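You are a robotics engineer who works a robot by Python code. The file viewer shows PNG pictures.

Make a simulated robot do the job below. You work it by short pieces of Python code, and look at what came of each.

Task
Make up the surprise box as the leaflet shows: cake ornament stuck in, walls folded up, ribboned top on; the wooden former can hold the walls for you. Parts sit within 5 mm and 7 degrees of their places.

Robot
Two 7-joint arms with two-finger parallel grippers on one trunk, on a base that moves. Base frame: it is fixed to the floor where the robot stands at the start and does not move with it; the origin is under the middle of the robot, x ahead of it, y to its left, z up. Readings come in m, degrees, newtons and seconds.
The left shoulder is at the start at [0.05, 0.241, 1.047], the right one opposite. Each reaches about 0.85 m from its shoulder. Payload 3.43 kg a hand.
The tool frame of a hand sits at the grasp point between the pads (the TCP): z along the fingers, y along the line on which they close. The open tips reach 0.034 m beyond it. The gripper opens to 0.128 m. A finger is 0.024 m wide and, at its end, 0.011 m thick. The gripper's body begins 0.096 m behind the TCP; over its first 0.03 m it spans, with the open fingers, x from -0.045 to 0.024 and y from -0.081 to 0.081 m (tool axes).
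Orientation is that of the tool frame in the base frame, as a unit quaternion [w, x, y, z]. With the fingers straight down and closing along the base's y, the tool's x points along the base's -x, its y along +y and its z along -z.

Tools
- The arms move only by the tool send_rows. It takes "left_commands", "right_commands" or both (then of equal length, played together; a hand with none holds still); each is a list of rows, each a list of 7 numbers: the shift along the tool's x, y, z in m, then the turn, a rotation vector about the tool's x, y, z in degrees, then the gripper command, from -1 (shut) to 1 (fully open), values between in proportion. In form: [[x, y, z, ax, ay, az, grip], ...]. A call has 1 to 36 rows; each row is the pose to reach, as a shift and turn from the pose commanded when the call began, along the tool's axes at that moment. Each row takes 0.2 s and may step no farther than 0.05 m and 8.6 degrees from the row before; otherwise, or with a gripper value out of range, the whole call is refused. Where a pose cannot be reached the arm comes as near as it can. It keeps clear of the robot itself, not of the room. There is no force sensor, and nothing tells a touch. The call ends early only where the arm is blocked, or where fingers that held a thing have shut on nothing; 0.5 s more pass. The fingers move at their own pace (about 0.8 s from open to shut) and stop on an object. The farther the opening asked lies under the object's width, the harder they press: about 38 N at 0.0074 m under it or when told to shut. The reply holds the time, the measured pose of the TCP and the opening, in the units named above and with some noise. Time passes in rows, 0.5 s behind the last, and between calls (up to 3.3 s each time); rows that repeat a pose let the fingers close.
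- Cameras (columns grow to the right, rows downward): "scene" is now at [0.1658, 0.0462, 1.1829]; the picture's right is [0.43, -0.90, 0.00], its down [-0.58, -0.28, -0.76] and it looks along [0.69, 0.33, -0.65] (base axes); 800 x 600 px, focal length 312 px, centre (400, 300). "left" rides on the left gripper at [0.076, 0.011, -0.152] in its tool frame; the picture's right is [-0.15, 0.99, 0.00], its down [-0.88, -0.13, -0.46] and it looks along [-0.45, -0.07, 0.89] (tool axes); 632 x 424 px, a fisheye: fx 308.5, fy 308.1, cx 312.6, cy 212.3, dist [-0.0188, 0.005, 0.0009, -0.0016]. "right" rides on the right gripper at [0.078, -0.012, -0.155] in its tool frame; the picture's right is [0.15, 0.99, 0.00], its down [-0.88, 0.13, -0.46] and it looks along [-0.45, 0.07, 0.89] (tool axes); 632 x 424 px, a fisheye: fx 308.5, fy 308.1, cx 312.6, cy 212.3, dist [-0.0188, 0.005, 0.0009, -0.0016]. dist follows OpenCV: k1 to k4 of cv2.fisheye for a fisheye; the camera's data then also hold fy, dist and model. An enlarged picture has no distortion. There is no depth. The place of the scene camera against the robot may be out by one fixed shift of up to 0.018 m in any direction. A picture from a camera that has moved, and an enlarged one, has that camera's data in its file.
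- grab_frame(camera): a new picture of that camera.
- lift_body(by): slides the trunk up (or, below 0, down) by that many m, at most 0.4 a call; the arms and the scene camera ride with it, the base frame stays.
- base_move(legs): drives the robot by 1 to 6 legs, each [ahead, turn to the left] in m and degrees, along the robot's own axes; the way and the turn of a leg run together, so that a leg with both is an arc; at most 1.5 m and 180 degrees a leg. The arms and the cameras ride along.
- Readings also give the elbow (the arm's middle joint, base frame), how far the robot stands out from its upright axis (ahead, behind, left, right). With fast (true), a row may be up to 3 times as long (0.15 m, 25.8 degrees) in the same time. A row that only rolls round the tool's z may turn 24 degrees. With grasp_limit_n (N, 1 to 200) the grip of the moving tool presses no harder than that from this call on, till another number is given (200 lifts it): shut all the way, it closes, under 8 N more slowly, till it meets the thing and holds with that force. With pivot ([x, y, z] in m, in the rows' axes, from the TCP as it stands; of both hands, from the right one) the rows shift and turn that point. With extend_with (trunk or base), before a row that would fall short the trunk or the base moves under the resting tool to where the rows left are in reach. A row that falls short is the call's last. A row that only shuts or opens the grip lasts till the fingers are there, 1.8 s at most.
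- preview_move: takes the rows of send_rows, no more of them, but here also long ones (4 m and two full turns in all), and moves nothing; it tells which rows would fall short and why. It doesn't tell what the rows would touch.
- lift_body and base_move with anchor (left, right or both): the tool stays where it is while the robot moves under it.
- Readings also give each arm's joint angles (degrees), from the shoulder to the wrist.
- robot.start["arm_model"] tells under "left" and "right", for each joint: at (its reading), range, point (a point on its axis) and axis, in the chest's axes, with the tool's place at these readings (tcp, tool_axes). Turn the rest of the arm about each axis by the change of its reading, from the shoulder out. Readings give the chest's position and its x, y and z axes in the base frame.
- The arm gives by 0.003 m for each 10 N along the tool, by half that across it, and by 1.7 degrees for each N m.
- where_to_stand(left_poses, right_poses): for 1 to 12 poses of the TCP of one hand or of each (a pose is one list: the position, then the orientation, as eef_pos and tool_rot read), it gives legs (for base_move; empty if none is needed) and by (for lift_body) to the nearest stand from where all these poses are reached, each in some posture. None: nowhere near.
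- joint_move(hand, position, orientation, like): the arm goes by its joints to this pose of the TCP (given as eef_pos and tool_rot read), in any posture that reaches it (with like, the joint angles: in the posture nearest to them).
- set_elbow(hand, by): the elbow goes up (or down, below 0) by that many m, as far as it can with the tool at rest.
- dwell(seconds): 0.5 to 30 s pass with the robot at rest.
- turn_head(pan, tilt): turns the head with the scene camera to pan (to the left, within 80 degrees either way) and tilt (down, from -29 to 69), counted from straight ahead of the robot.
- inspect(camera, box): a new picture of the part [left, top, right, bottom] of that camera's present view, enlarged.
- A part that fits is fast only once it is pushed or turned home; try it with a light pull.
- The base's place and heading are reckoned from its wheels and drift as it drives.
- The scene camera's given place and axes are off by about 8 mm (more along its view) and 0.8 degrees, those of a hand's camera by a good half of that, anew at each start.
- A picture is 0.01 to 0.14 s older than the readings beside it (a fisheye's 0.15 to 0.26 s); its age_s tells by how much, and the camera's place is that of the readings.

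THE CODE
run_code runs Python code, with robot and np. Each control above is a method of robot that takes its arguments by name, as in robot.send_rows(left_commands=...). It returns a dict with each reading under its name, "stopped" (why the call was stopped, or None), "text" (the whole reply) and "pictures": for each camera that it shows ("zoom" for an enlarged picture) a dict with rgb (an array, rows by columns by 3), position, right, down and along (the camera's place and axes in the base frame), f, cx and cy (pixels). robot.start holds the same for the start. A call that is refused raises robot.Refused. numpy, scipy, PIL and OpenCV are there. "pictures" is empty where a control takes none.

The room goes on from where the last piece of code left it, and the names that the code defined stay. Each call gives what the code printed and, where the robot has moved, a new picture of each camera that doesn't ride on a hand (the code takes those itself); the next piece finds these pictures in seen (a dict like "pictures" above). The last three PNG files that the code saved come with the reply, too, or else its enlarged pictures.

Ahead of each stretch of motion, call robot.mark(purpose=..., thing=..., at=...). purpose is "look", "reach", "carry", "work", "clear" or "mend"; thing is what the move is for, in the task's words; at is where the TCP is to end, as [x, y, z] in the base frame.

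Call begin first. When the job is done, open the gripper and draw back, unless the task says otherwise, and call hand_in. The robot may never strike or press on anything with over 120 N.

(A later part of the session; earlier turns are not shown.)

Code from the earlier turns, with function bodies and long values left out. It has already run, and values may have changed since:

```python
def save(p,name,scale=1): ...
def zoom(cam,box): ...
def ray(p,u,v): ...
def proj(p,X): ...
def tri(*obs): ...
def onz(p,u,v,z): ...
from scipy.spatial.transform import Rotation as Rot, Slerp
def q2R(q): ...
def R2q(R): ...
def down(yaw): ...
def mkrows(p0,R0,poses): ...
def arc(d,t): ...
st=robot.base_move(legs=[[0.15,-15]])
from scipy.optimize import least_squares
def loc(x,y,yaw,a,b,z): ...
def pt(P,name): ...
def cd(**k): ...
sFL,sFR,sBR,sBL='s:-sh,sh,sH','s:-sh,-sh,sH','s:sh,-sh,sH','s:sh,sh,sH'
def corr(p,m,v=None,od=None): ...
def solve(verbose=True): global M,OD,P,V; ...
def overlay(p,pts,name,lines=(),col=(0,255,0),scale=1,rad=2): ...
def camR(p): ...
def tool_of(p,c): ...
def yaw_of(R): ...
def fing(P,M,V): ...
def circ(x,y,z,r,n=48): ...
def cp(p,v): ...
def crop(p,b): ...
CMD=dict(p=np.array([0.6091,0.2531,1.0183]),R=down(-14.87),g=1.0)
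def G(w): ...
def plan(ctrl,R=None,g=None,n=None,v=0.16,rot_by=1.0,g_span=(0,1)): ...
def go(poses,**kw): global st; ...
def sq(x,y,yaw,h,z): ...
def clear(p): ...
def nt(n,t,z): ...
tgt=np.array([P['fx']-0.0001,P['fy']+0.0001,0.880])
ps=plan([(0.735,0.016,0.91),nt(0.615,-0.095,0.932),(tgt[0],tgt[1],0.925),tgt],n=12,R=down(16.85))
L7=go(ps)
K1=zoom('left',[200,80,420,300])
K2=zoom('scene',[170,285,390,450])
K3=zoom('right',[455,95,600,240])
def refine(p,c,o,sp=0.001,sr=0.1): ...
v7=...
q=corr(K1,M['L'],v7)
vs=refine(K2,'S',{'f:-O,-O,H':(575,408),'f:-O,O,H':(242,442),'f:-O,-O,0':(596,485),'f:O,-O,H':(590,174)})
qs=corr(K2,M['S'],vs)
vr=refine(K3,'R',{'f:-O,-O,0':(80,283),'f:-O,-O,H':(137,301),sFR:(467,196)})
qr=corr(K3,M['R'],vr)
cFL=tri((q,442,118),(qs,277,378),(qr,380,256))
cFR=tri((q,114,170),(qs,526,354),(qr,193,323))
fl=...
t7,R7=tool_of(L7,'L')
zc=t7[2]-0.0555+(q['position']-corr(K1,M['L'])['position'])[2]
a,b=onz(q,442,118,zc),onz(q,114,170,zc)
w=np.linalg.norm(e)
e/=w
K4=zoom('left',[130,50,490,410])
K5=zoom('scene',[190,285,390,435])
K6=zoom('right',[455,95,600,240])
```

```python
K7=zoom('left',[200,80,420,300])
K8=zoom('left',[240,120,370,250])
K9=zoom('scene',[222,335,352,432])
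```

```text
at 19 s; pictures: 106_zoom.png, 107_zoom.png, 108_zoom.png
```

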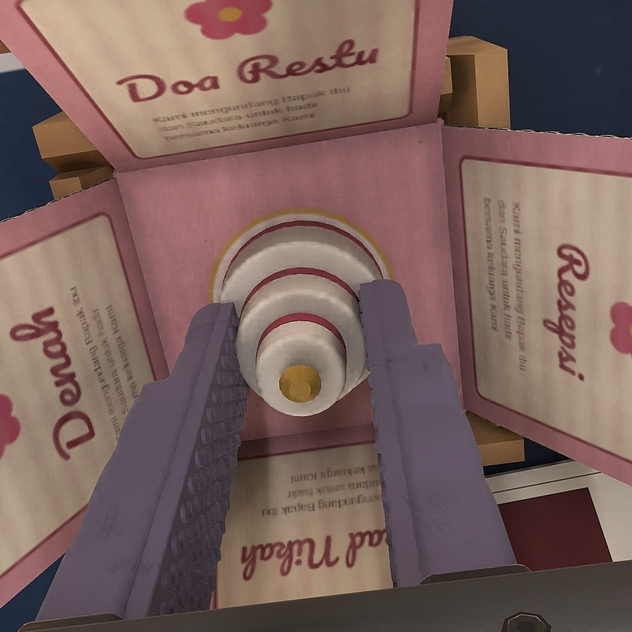

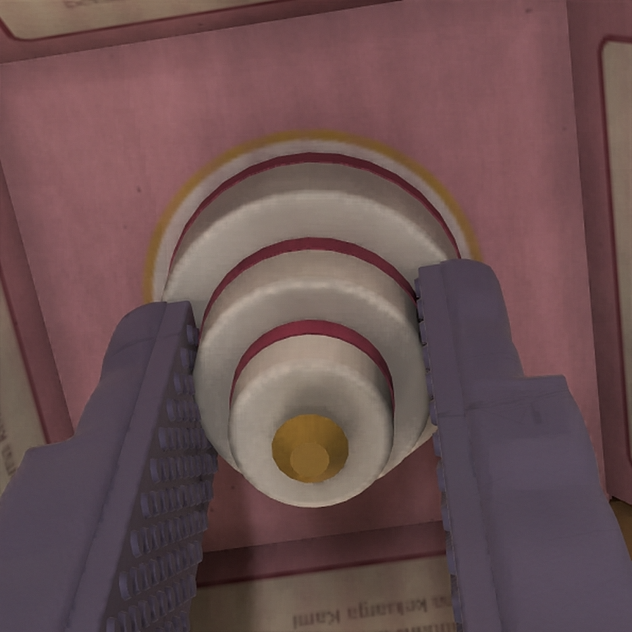

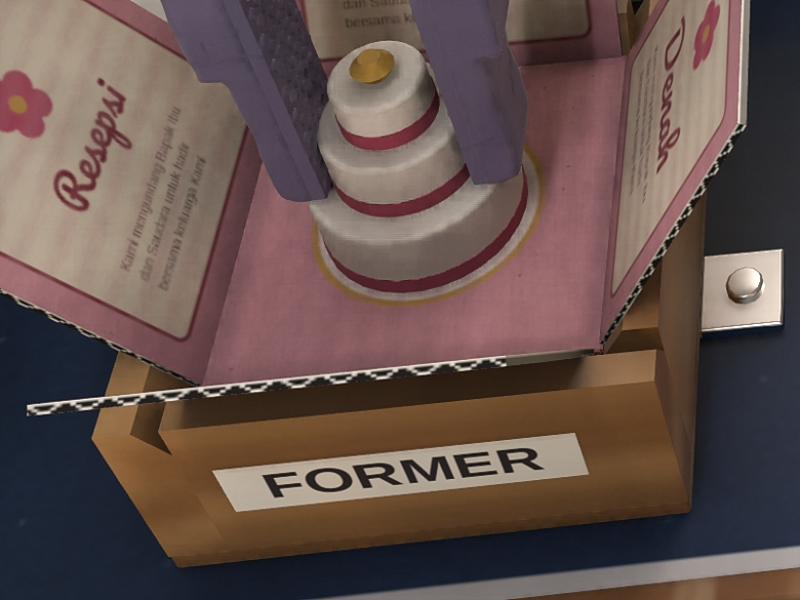

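```python
K10=zoom('left',[205,110,275,180])
K11=zoom('left',[325,88,395,158])
K12=zoom('right',[480,130,550,200])
```

```text
at 19 s; pictures: 109_zoom.png, 110_zoom.png, 111_zoom.png
```

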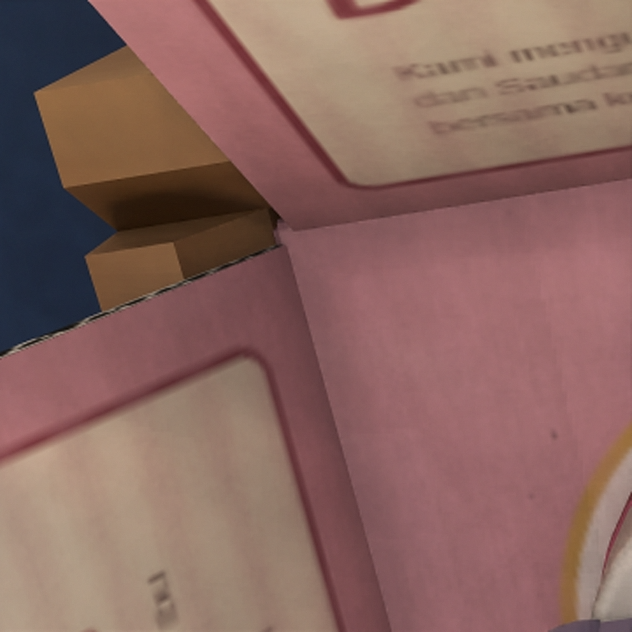

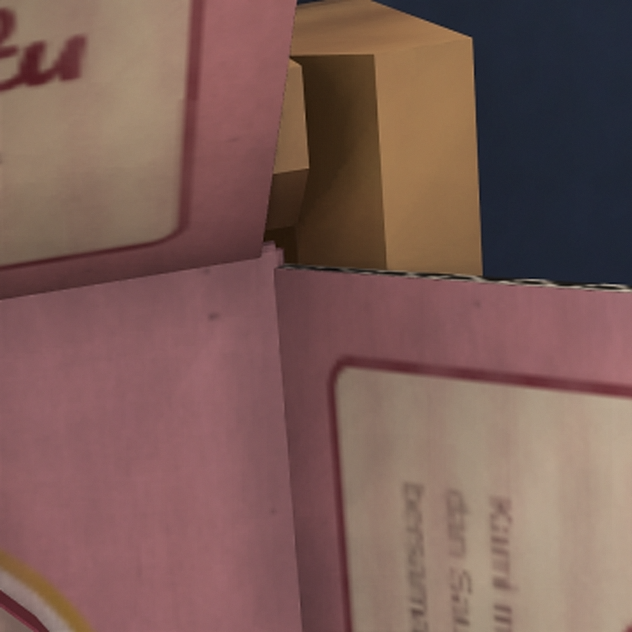

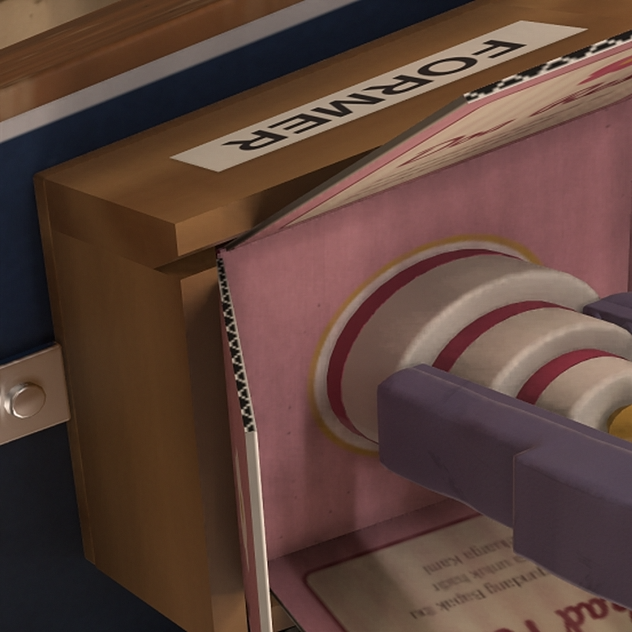

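```python
v8=refine(K7,'L',{'f:-O,O,H':(507,50),'f:-O,-O,H':(32,127),'f:O,O,H':(525,461),'f:-T,-O,H':(42,158),'f:-I,-O,H':(50,180),'f:-O,T,H':(475,55)},sp=0.002)
vs=refine(K9,'S',{'f:-O,-O,H':(654,382),'f:-O,O,H':(91,439),'f:-O,-O,0':(691,511),'f:-O,O,0':(176,567),'f:-T,-O,H':(655,350),'f:-O,T,H':(129,435)})
vr=refine(K6,'R',{'f:-O,-O,0':(80,283),'f:-O,-O,H':(137,301),sFR:(467,196),'f:O,-O,H':(153,480)})
def flap(x,i,s,w):
    Rb=Rot.from_euler('z',P['fyaw'],degrees=True)*Rot.from_rotvec(x[3:6],degrees=True);c=loc(P['fx'],P['fy'],P['fyaw'],x[0],x[1],x[2])
    if i is None: return c+Rb.apply(s)
    a=np.radians(x[6+i]);h=0.045;th=0.001
    l=np.array([h+(s-h)*np.cos(a)-th*np.sin(a),w,(s-h)*np.sin(a)+th*np.cos(a)-th])
    return c+Rb.apply(Rot.from_euler('z',90*i,degrees=True).apply(l))
# i: 0 back,1 left,2 front,3 right
cL,cw,cf=P['cL'],P['cw'],P['cf']
def fitbox(obs,x0):
    f=lambda x:np.concatenate([proj(q,flap(x,*k))[0]-uv for q,k,uv in obs])
    s=least_squares(f,x0,x_scale=[.001]*3+[1]*7,loss='soft_l1');print('n,t,z',s.x[:3],'rot',s.x[3:6],'back,left,front,right',s.x[6:]);print(np.round(s.fun,1));return s.x
q4=corr(K4,M['L'],v8);q7=corr(K7,M['L'],v8);q5=corr(K5,M['S'],vs);q6=corr(K6,M['R'],vr)
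obs=[(q4,(2,cL,-cw),(393,29)),(q4,(2,cL,cw),(136,74)),(q4,(2,cf,0),(275,90)),(q4,(1,cL,cw),(533,156)),(q4,(1,cL,-cw),(517,343)),(q4,(1,cf,0),(479,248)),(q4,(3,cL,-cw),(73,229)),(q4,(3,cL,cw),(152,393)),(q4,(3,cf,0),(157,296)),
(q7,(None,(-.045,.045,0),0),(443,118)),(q7,(None,(-.045,-.045,0),0),(113,169)),(q7,(None,(0,0,0.0567),0),(299,391)),
(q5,(1,cL,cw),(31,343)),(q5,(1,cL,-cw),(120,146)),(q5,(1,cf,0),(139,266)),(q5,(3,cL,-cw),(608,281)),(q5,(3,cL,cw),(614,97)),(q5,(3,cf,0),(587,220)),
(q6,(1,cL,cw),(586,235)),(q6,(1,cf,0),(494,324)),(q6,(0,cL,-cw),(262,560)),(q6,(0,cf,0),(318,502)),(q6,(3,cL,cw),(182,527)),(q6,(2,cL,-cw),(478,173))]
xb=fitbox(obs,[0,0,0.797,0,0,0,60,60,60,60])
```

```text
refine [-0.0005 -0.0006 -0.      0.0091 -0.024   0.0347] [ 0.6 -0.3  0.5 -0.7 -0.7  0.1  0.4  0.2 -0.7  0.6 -0.3  0. ]
refine [ 0.0005 -0.0001  0.0007  0.0031  0.0077 -0.0428] [-0.5 -0.7  0.5  0.3 -0.5  0.1 -0.8  0.2  0.6 -0.2  0.8  0.3]
refine [-0.0001  0.0008  0.0004 -0.0291  0.0501 -0.0959] [-0.6  1.3 -0.4  3.1  0.4 -1.6  0.5 -2.5]
n,t,z [ 0.     -0.0003  0.798 ] rot [0.0641 0.0453 0.2486] back,left,front,right [57.9856 56.1535 56.3006 60.3149]
[ 1.4 -0.6 -1.2  1.3  0.1  0.8  0.7  0.1 -0.5  1.7 -0.4  0.5 -0.3  0.2 -1.   0.6 -0.8 -0.4  0.7 -0.1  0.2  2.  -0.5 -1.  -0.3 -1.9 -0.3 -1.4 -1.9  1.  -0.2
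 -1.7 -1.   0.  -0.6  1.3 -0.8 -1.6 -2.3 -0.7  0.4  0.4 -1.  -1.  -1.6 -1.5 -0.9 -0.9]
at 19 s; pictures: none, as the robot has not moved
```

```python
L9=go(plan([(0.5705,0.1940,0.838)],n=3,R=down(16.85)))
K4=zoom('left',[130,50,490,410])
K5=zoom('scene',[190,285,390,435])
K8=zoom('left',[240,120,370,250])
```

```text
stopped None t 20.0 
cmd [0.5705 0.194  0.838 ] [16.85  0.   -0.  ] 
read [0.5688, 0.1951, 0.8522] [16.6819 -0.3403  0.0499] 
cam [0.571  0.1955 0.8515] [16.9456 -0.2514  0.0747] 
width 0.0324 q [87.1, 74.5, -78.3, 125.7, 94.5, -97.6, 83.2] chest [0.1472, -0.019, 1.0458]
at 20 s; pictures: scene, 115_zoom.png, 116_zoom.png, 117_zoom.png
```

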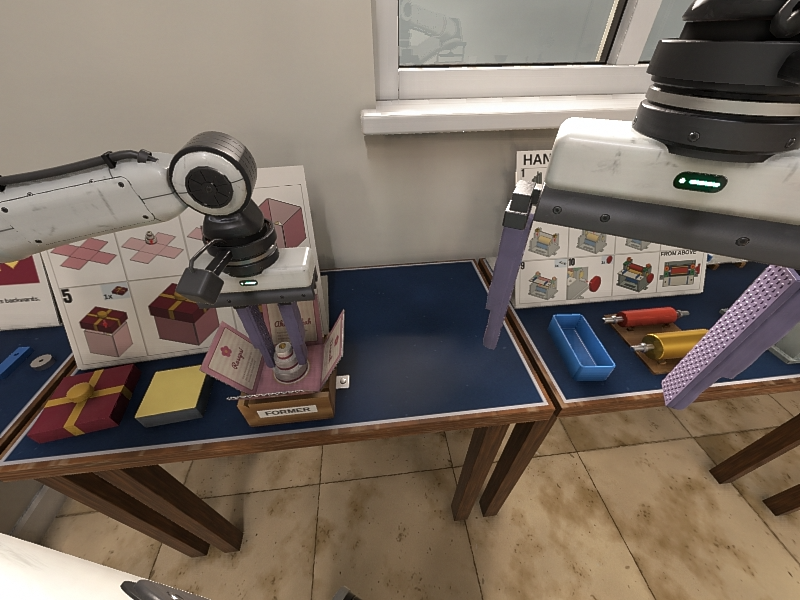

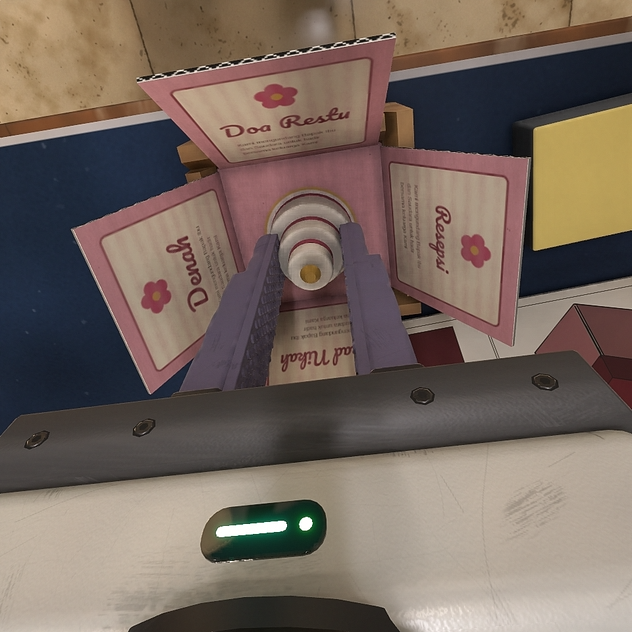

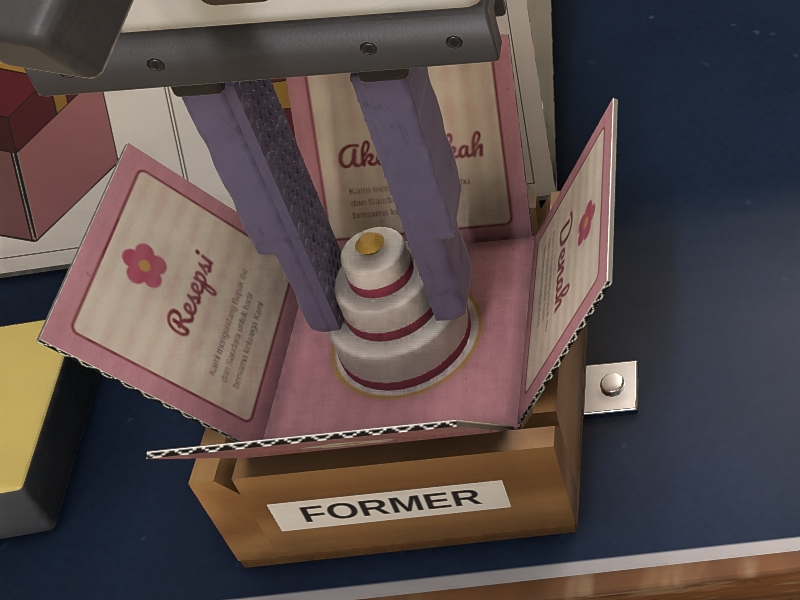

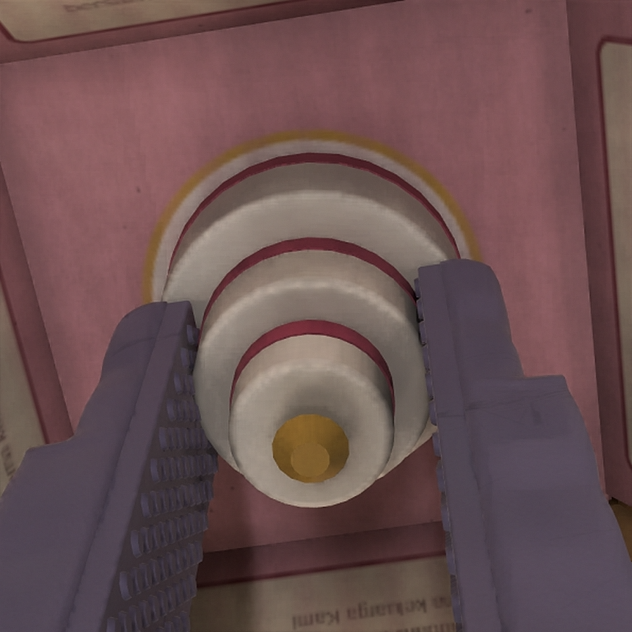

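```python
K7=zoom('left',[200,80,420,300])
K6=zoom('right',[455,95,600,240])
K12=zoom('right',[480,130,550,200])
print(st['text'])
```

```text
t: 20.0
left_eef_pos: [0.5688, 0.1951, 0.8522]
left_tool_rot: [0.003, -0.145, 0.989, 0.0]
left_width: 0.0324
left_joint angles: [87.1, 74.5, -78.3, 125.7, 94.5, -97.6, 83.2]
left_elbow: [0.4341, 0.4593, 1.0454]
right_eef_pos: [0.5011, -0.1379, 1.0034]
right_tool_rot: [0.002, 0.13, 0.991, 0.001]
right_width: 0.128
right_joint angles: [115.1, 17.1, -83.2, 97.1, -64.0, 100.3, -96.1]
right_elbow: [0.3763, -0.4053, 1.1759]
left joints allow a turn about the tool's z of: [250.0, -80.0]
trunk travel left (down, up): [-0.218, 0.183]
robot x, y, heading: [0.1487, -0.0197, -14.9]
stands out: [0.415, 0.28, 0.598, 0.37]
chest position: [0.1472, -0.019, 1.0458]
chest axes: [[0.9661, -0.2583, 0.0024], [0.2583, 0.9661, 0.0015], [-0.0027, -0.0008, 1.0]]
head pan, tilt: [25.7, 40.4]
at 20 s; pictures: 119_zoom.png, 120_zoom.png, 121_zoom.png
```

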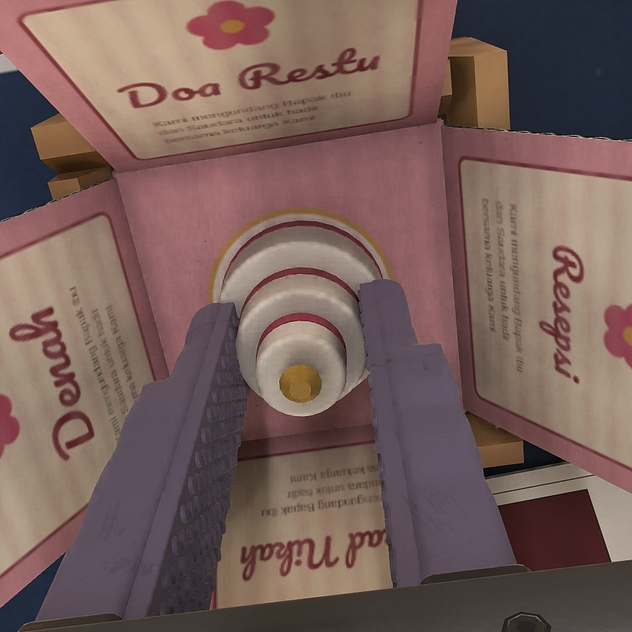

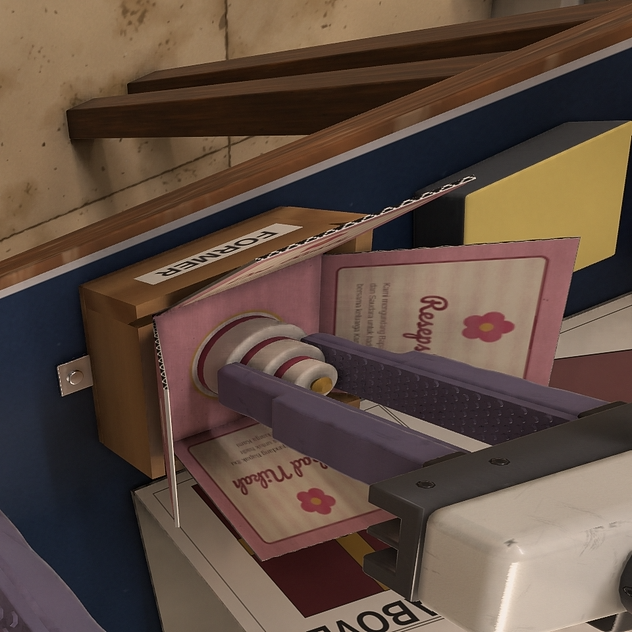

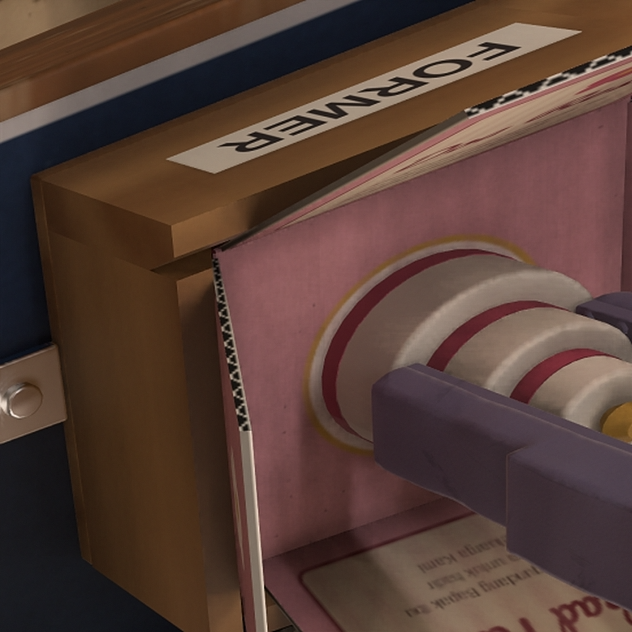

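```python
v8=refine(K7,'L',{'f:-O,O,H':(507,51),'f:-O,-O,H':(30,128),'f:O,O,H':(525,463),'f:-T,-O,H':(40,159),'f:-I,-O,H':(48,181),'f:-O,T,H':(475,56)},sp=0.002)
vs=refine(K5,'S',{'f:-O,-O,H':(554,447),'f:-O,O,H':(188,484),'f:-O,-O,0':(577,531),'f:-O,O,0':(243,567)})
vr=refine(K6,'R',{'f:-O,-O,0':(79,283),'f:-O,-O,H':(136,302),sFR:(465,197),'f:O,-O,H':(152,480)})
q4=corr(K4,M['L'],v8);q7=corr(K7,M['L'],v8);q5=corr(K5,M['S'],vs);q6=corr(K6,M['R'],vr)
obs=[(q4,(2,cL,-cw),(396,38)),(q4,(2,cL,cw),(137,82)),(q4,(2,cf,0),(276,96)),(q4,(1,cL,cw),(528,158)),(q4,(1,cL,-cw),(513,346)),(q4,(1,cf,0),(475,250)),(q4,(3,cL,-cw),(73,228)),(q4,(3,cL,cw),(152,393)),(q4,(3,cf,0),(157,296)),
(q7,(None,(-.045,.045,0),0),(443,118)),(q7,(None,(-.045,-.045,0),0),(113,169)),(q7,(None,(0,0,0.0567),0),(299,391)),
(q5,(1,cL,cw),(39,341)),(q5,(1,cL,-cw),(128,144)),(q5,(1,cf,0),(145,265)),(q5,(3,cL,-cw),(608,282)),(q5,(3,cL,cw),(613,98)),(q5,(3,cf,0),(586,222)),
(q6,(1,cL,cw),(579,238)),(q6,(1,cf,0),(488,327)),(q6,(0,cL,-cw),(260,559)),(q6,(0,cf,0),(316,501)),(q6,(3,cL,cw),(179,527)),(q6,(2,cL,-cw),(476,179))]
xb=fitbox(obs,xb)
```

```text
refine [-0.0004 -0.0002  0.0001  0.0026 -0.0149  0.0192] [ 0.7 -0.4  0.5 -0.7 -0.8  0.2  0.4  0.3 -0.6  0.8 -0.4 -0.1]
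refine [ 0.0003 -0.0001  0.0005  0.0138  0.0338 -0.0415] [-0.6 -0.5  0.7  0.2  0.2 -0.1 -0.2  0.4]
refine [ 0.0002  0.0006 -0.0001  0.0054  0.1081 -0.0707] [-0.4  1.6 -0.5  2.5  0.9 -1.4  0.1 -2.5]
n,t,z [ 0.0001 -0.0001  0.7971] rot [-0.0144 -0.1122  0.2054] back,left,front,right [58.3569 58.2743 58.3366 60.4614]
[ 0.4 -1.1 -0.9  1.   0.3  0.1  0.7 -0.2 -0.5  1.7  0.3  0.2 -0.2  0.9 -1.2  1.2 -0.8 -0.2  0.6  0.6  0.   2.4 -0.2 -1.   0.6 -1.8 -0.8 -1.1 -1.6  1.1 -0.8
 -0.6 -0.5  0.9  0.2  1.1 -1.1 -0.9 -1.9 -1.2  0.3  0.1 -1.4 -0.8 -0.3 -2.6  0.1 -0. ]
at 20 s; pictures: none, as the robot has not moved
```

```python
L9=go(plan([(0.5705,0.1940,0.832)],n=3,R=down(16.55)))
K4=zoom('left',[130,50,490,410])
K5=zoom('scene',[190,285,390,435])
K6=zoom('right',[455,95,600,240])
```

```text
stopped None t 20.7 
cmd [0.5705 0.194  0.832 ] [16.55  0.   -0.  ] 
read [0.5695, 0.1959, 0.8526] [16.7949 -0.3569 -0.0632] 
cam [0.5702 0.1943 0.8501] [16.7993 -0.1807 -0.1377] 
width 0.0323 q [86.8, 74.7, -78.3, 125.5, 94.4, -97.4, 82.8] chest [0.1469, -0.0204, 1.0473]
at 21 s; pictures: scene, 125_zoom.png, 126_zoom.png, 127_zoom.png
```

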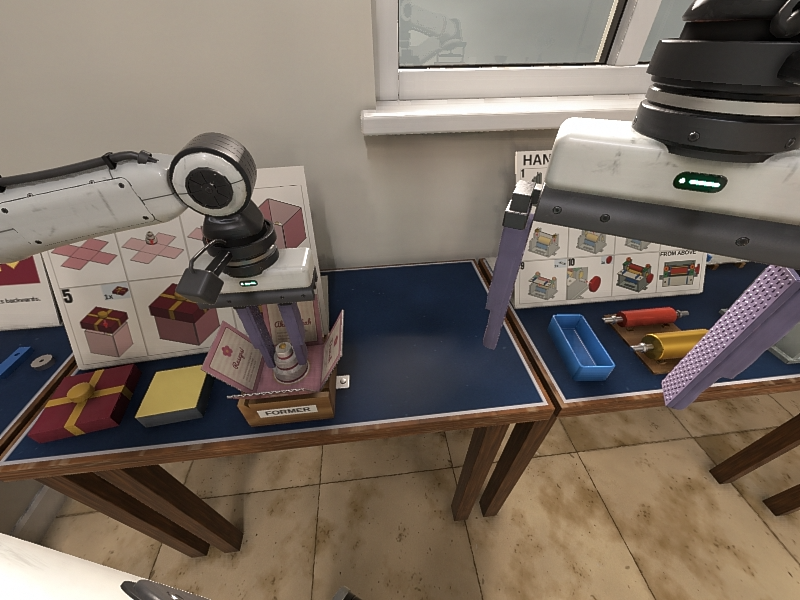

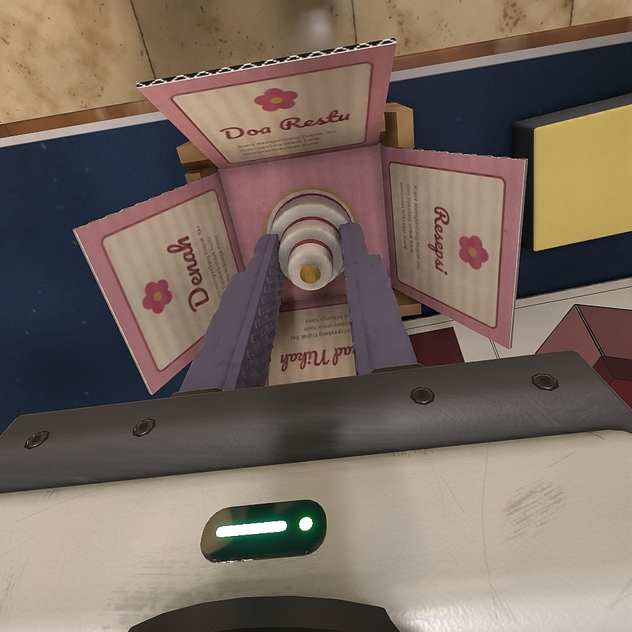

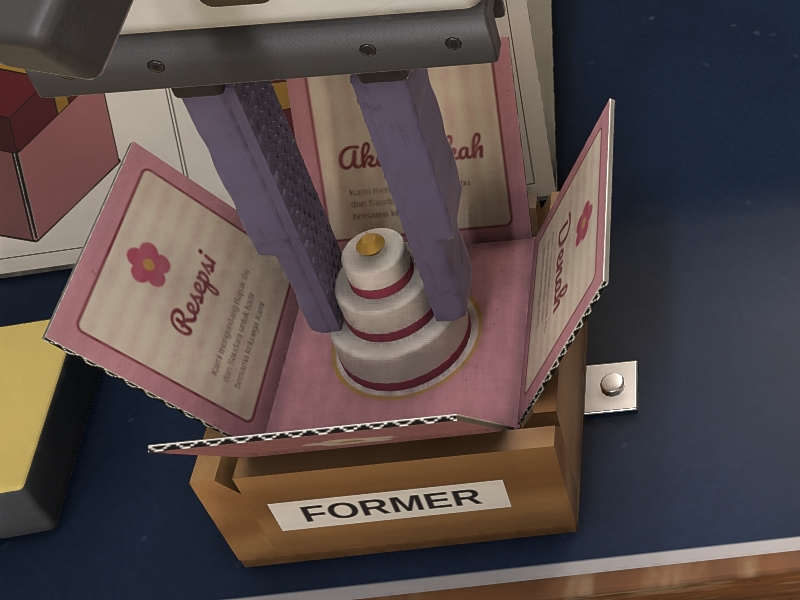

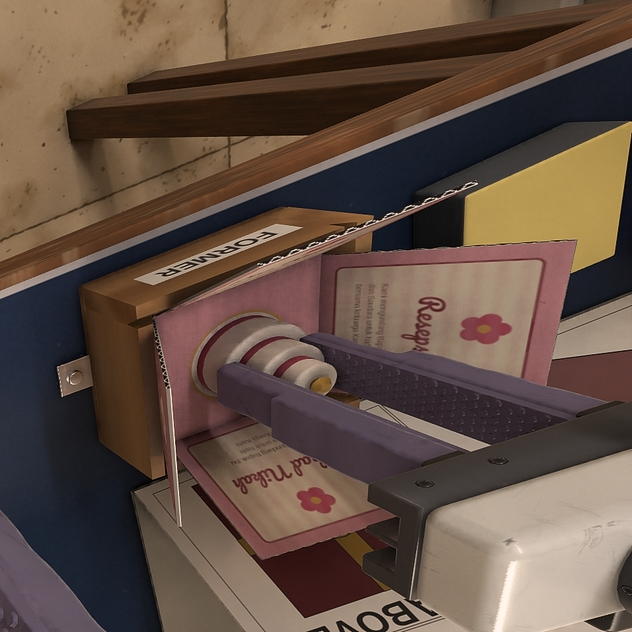

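```python
nv=nt(1,0,0);tv=nt(0,1,0);zv=np.array([0,0,1.])
def cardpose(z,alpha,dn,dt,low=(-1,-1),yaw=16.7):
    d=(low[0]*nv+low[1]*tv);d/=np.linalg.norm(d)
    Rt=Rot.from_rotvec(np.cross(zv,d)*alpha,degrees=True)
    c=np.array([0.5705,0.1940,z-0.056])+dn*nv+dt*tv
    return (c+Rt.apply([0,0,0.056]),Rt*down(yaw),-1)
robot.mark(purpose='mend',thing='walls of the surprise box in the wooden former',at=list(map(float,cardpose(0.859,4,.001,.001)[0])))
ps=[cardpose(0.845,0,0,0),cardpose(0.855,0.7,0,0),cardpose(0.859,2.7,.0006,.0006),cardpose(0.859,4,.001,.001)]
L10=go(ps)
K4=zoom('left',[130,50,490,410])
K5=zoom('scene',[190,285,390,435])
K6=zoom('right',[455,95,600,240])
```

```text
stopped None t 21.8 
cmd [0.5693 0.1918 0.8589] [16.7582 -1.889   3.5265] 
read [0.5695, 0.1921, 0.8605] [16.7444 -2.0276  3.5418] 
cam [0.5706 0.1925 0.8602] [16.7089 -2.0427  3.4271] 
width 0.0323 q [91.0, 72.2, -80.7, 127.3, 93.4, -100.6, 86.7] chest [0.1495, -0.0188, 1.0469]
at 22 s; pictures: scene, 132_zoom.png, 133_zoom.png, 134_zoom.png
```

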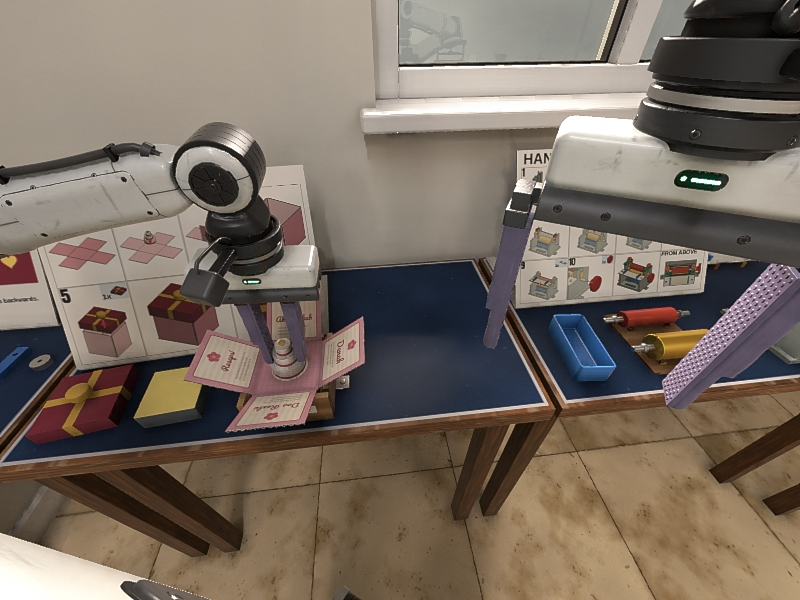

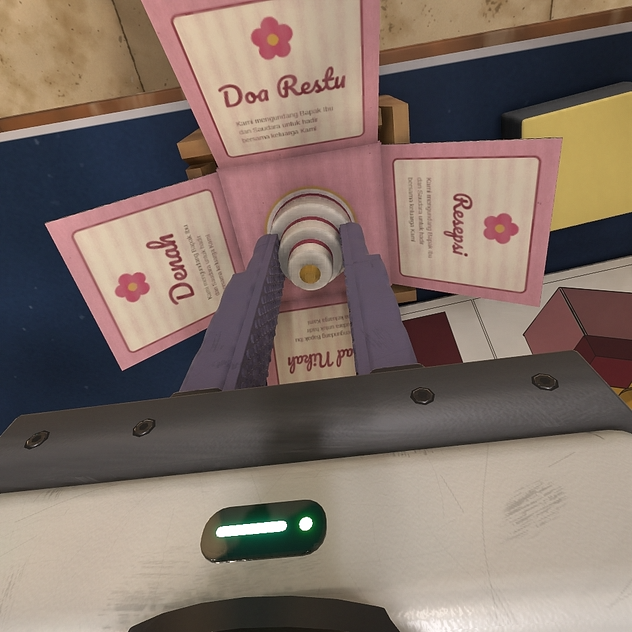

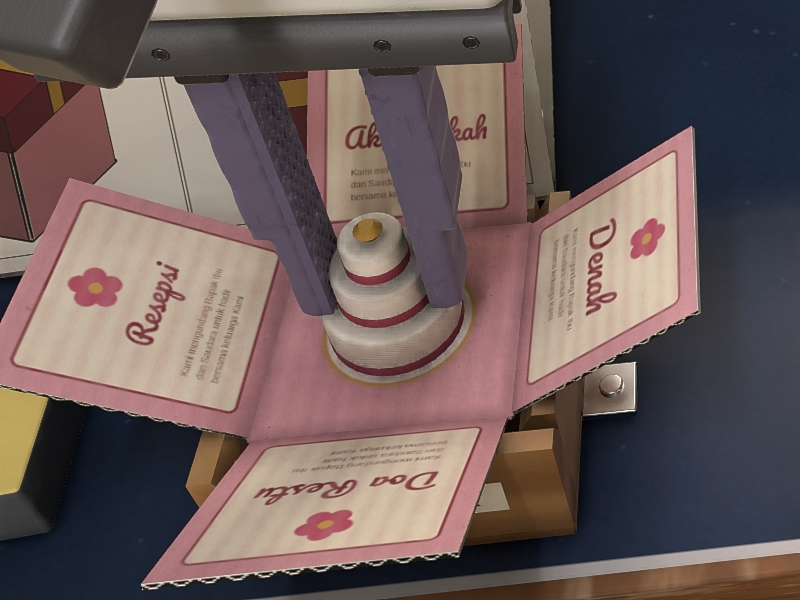

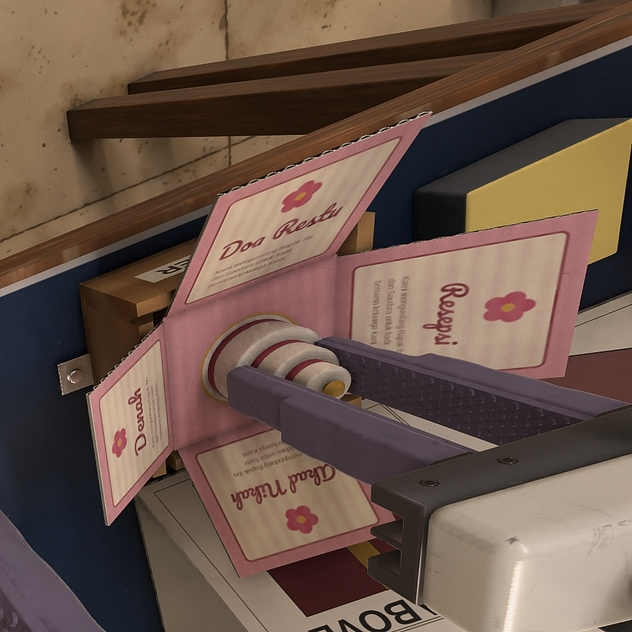

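```python
K7=zoom('left',[200,80,420,300])
K10=zoom('left',[205,110,275,180])
K12=zoom('right',[480,130,550,200])
def toolv(p,v):
    q=corr(p,v);return tool_of(q,'L')
print('hover',toolv(K1,v7)[0])
```

```text
hover [0.5696 0.1965 0.8812]
at 22 s; pictures: 136_zoom.png, 137_zoom.png, 138_zoom.png
```

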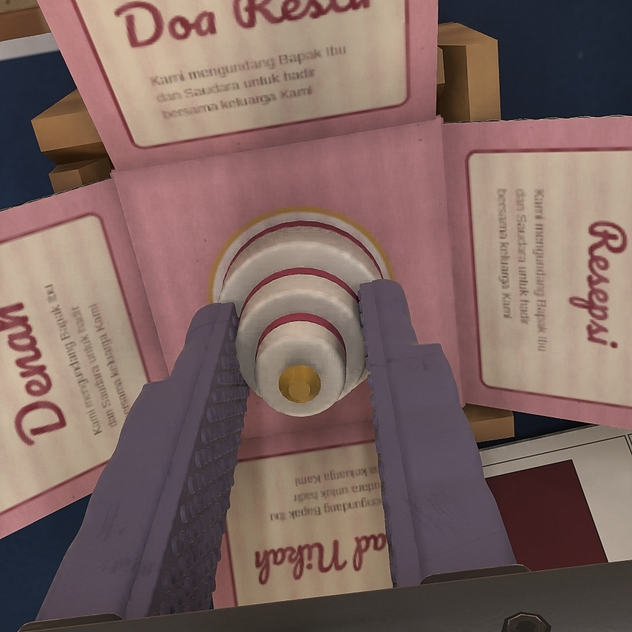

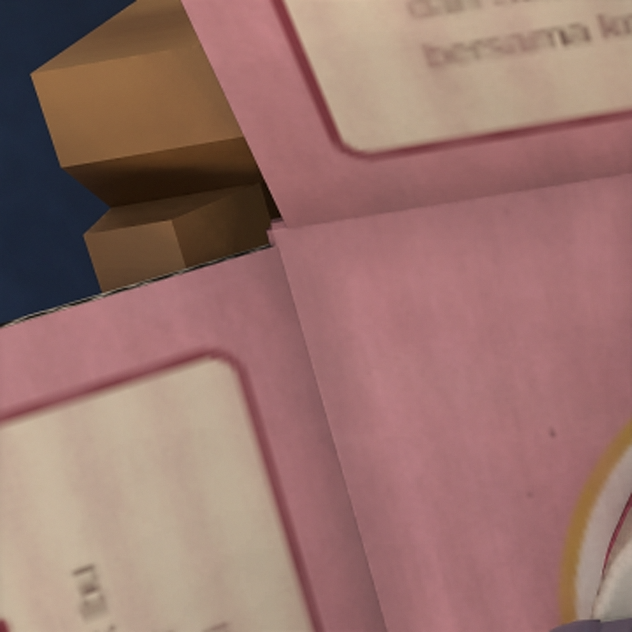

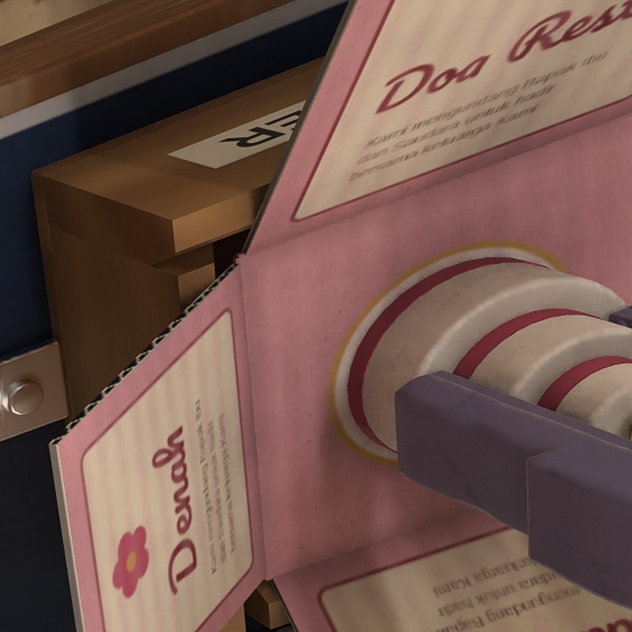

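```python
v8=refine(K7,'L',{'f:-O,O,H':(497,40),'f:-O,-O,H':(31,120),'f:O,O,H':(514,436),'f:-T,-O,H':(41,151),'f:-I,-O,H':(49,174),'f:-O,T,H':(467,45)},sp=0.002)
vs=refine(K5,'S',{'f:-O,-O,H':(552,449),'f:-O,O,H':(185,486),'f:-O,-O,0':(575,533),'f:O,-O,H':(569,191)})
vr=refine(K6,'R',{'f:-O,-O,0':(80,282),'f:-O,-O,H':(136,300),sFR:(466,195)})
q4=corr(K4,M['L'],v8);q7=corr(K7,M['L'],v8);q5=corr(K5,M['S'],vs);q6=corr(K6,M['R'],vr)
obs=[(q4,(2,cf,0),(272,39)),(q4,(1,cL,cw),(562,138)),(q4,(1,cL,-cw),(540,305)),(q4,(1,cf,0),(501,228)),(q4,(3,cL,-cw),(45,222)),(q4,(3,cL,cw),(123,370)),(q4,(3,cf,0),(132,287)),
(q7,(None,(-.045,.045,0),0),(442,115)),(q7,(None,(-.045,-.045,0),0),(111,170)),(q7,(None,(0,0,0.0567),0),(298,391)),
(q5,(1,cL,-cw),(70,179)),(q5,(1,cf,0),(95,287)),(q5,(3,cL,-cw),(699,311)),(q5,(3,cL,cw),(692,127)),(q5,(3,cf,0),(646,238)),(q5,(2,cf,0),(324,524)),(q5,(2,cL,-cw),(141,584)),(q5,(2,cL,cw),(458,553)),
(q6,(1,cL,cw),(599,210)),(q6,(1,cf,0),(511,307)),(q6,(0,cL,-cw),(242,577)),(q6,(0,cf,0),(302,519)),(q6,(3,cL,cw),(109,526)),(q6,(3,cf,0),(119,443)),(q6,(2,cf,0),(301,195))]
xb=fitbox(obs,[0,0,0.805,0,0,0,30,30,30,30])
print(toolv(K7,v8)[0],CMD['p'])
def local(X): return Rot.from_euler('z',-P['fyaw'],degrees=True).apply(X-np.array([P['fx'],P['fy'],0]))
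# gap between rim edge and each flap's underside, at both ends
for i in range(4):
    a,b,c=flap(xb,i,0.045,0),flap(xb,i,0.1,0),flap(xb,i,0.045,0.04);n_=np.cross(b-a,c-a);n_/=np.linalg.norm(n_)
    print(i,[round(float((a-loc(P['fx'],P['fy'],P['fyaw']+90*i,P['T'],w,P['zt']+P['H']))@n_-0.002)*1000,2) for w in (-cw,cw)])
```

```text
refine [ 0.0002  0.0001  0.0006  0.0429 -0.0096 -0.0493] [ 1.2 -0.1 -0.2  0.2 -0.3 -1.3  0.1  0.7 -0.6 -0.1 -0.4  0.3]
refine [ 0.0004 -0.      0.0004  0.0236  0.0397 -0.0574] [-0.6 -0.4  0.3  0.5  0.5 -0.2 -0.1 -0. ]
refine [-0.0001  0.001  -0.0009 -0.025   0.1188 -0.0797] [-0.8  0.6  0.1  2.1  0.6 -2.2]
n,t,z [ 0.0013 -0.0001  0.8047] rot [ 0.7144 -0.9047 -0.2379] back,left,front,right [36.3728 33.5503 31.4462 35.8331]
[ 1.3 -0.9  1.4  0.1 -0.8  1.8 -0.7  0.2 -1.7  1.2 -1.7  1.  -0.2 -0.5  0.4  1.4 -1.   0.5  8.6  0.9 -1.4 -2.6 -0.7  0.1 -2.9  0.2 -1.4 -0.4  0.2  1.6  1.4
  1.2 -0.2 -0.7  0.7 -1.3 -0.4 -1.7 -3.  -1.2 -0.3 -1.8  0.4 -1.9 -1.1 -3.6 -0.5 -3.5 -1.8 -0.9]
[0.5708 0.1927 0.8597] [0.5693 0.1918 0.8589]
0 [0.52, 1.17]
1 [1.83, 0.49]
2 [0.79, -0.32]
3 [-0.18, 0.73]
at 22 s; pictures: none, as the robot has not moved
```

```python
ps=[cardpose(0.856,4,.0005,.001),cardpose(0.852,4,.0003,.001),cardpose(0.850,4,.0002,.001)]
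L11=go(ps)
K7=zoom('left',[200,80,420,300])
K4=zoom('left',[130,50,490,410])
K5=zoom('scene',[190,285,390,435])
K6=zoom('right',[455,95,600,240])
save(np.hstack([K4['rgb'],K7['rgb']]),'a.png');save(K5,'b.png');save(K6,'c.png')
```

```text
stopped None t 22.7 
cmd [0.5686 0.1916 0.8499] [16.7582 -1.889   3.5265] 
read [0.5688, 0.1906, 0.855] [16.727  -1.7713  2.9249] 
cam [0.5703 0.1926 0.854 ] [16.8536 -1.8747  3.1085] 
width 0.0321 q [90.1, 72.5, -80.9, 127.4, 92.8, -99.5, 86.6] chest [0.1493, -0.0189, 1.0472]
at 23 s; pictures: scene, a.png, b.png, c.png
```

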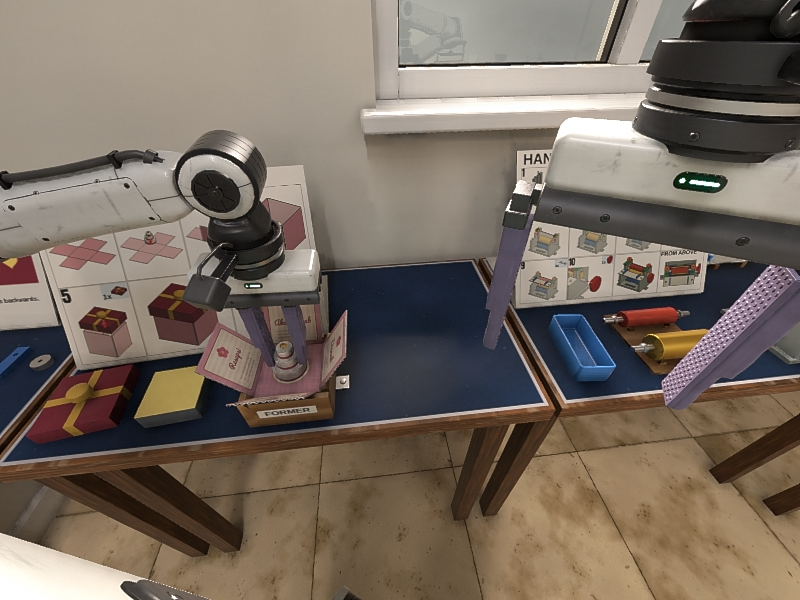

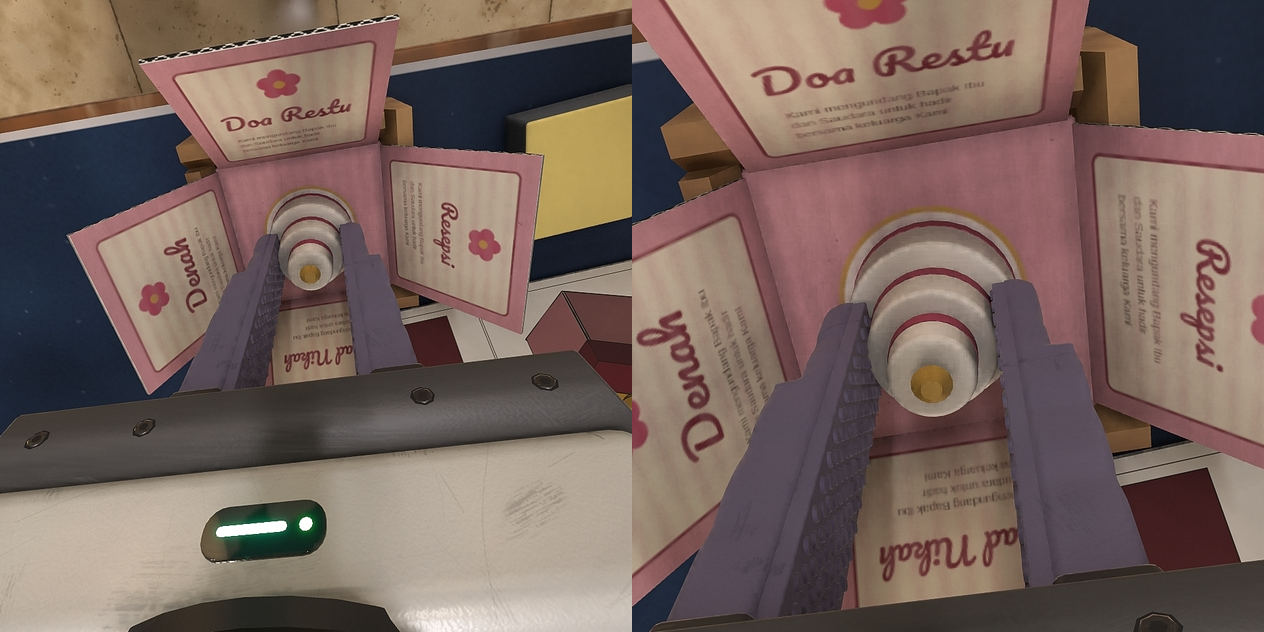

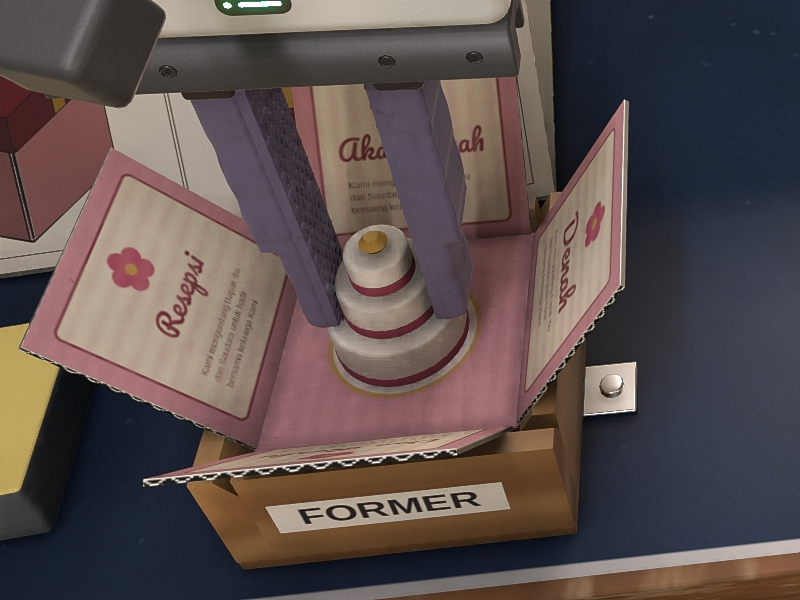

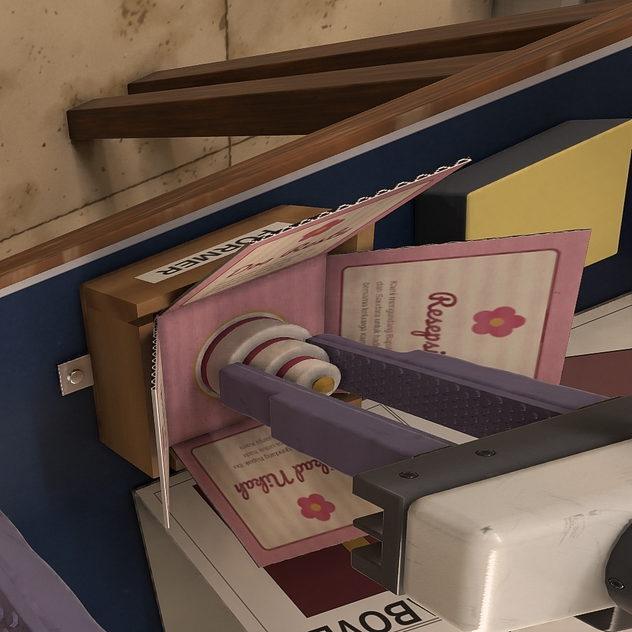

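```python
lw=(-0.5,-1)
ps=[cardpose(0.846,4.6,0,.001,(-0.8,-1)),cardpose(0.841,5.3,0,.001,(-0.6,-1)),cardpose(0.836,6,0,.001,lw),cardpose(0.833,6.3,0,.001,lw)]
def views():
    global K4,K5,K6,K7
    K7=zoom('left',[200,80,420,300]);K4=zoom('left',[130,50,490,410]);K5=zoom('scene',[190,285,390,435]);K6=zoom('right',[455,95,600,240])
    save(np.hstack([K4['rgb'],K7['rgb']]),'a.png');save(K5,'b.png');save(K6,'c.png')
L12=go(ps);views()
```

```text
stopped None t 23.7 
cmd [0.5692 0.1889 0.8327] [16.7578 -1.0664  6.2094] 
read [0.5695, 0.1899, 0.8534] [16.6455 -1.3131  5.292 ] 
cam [0.5708 0.19   0.852 ] [16.7073 -1.368   5.1869] 
width 0.0321 q [89.5, 70.1, -81.4, 126.3, 91.9, -101.3, 87.5] chest [0.1465, -0.02, 1.0474]
at 24 s; pictures: scene, a.png, b.png, c.png
```

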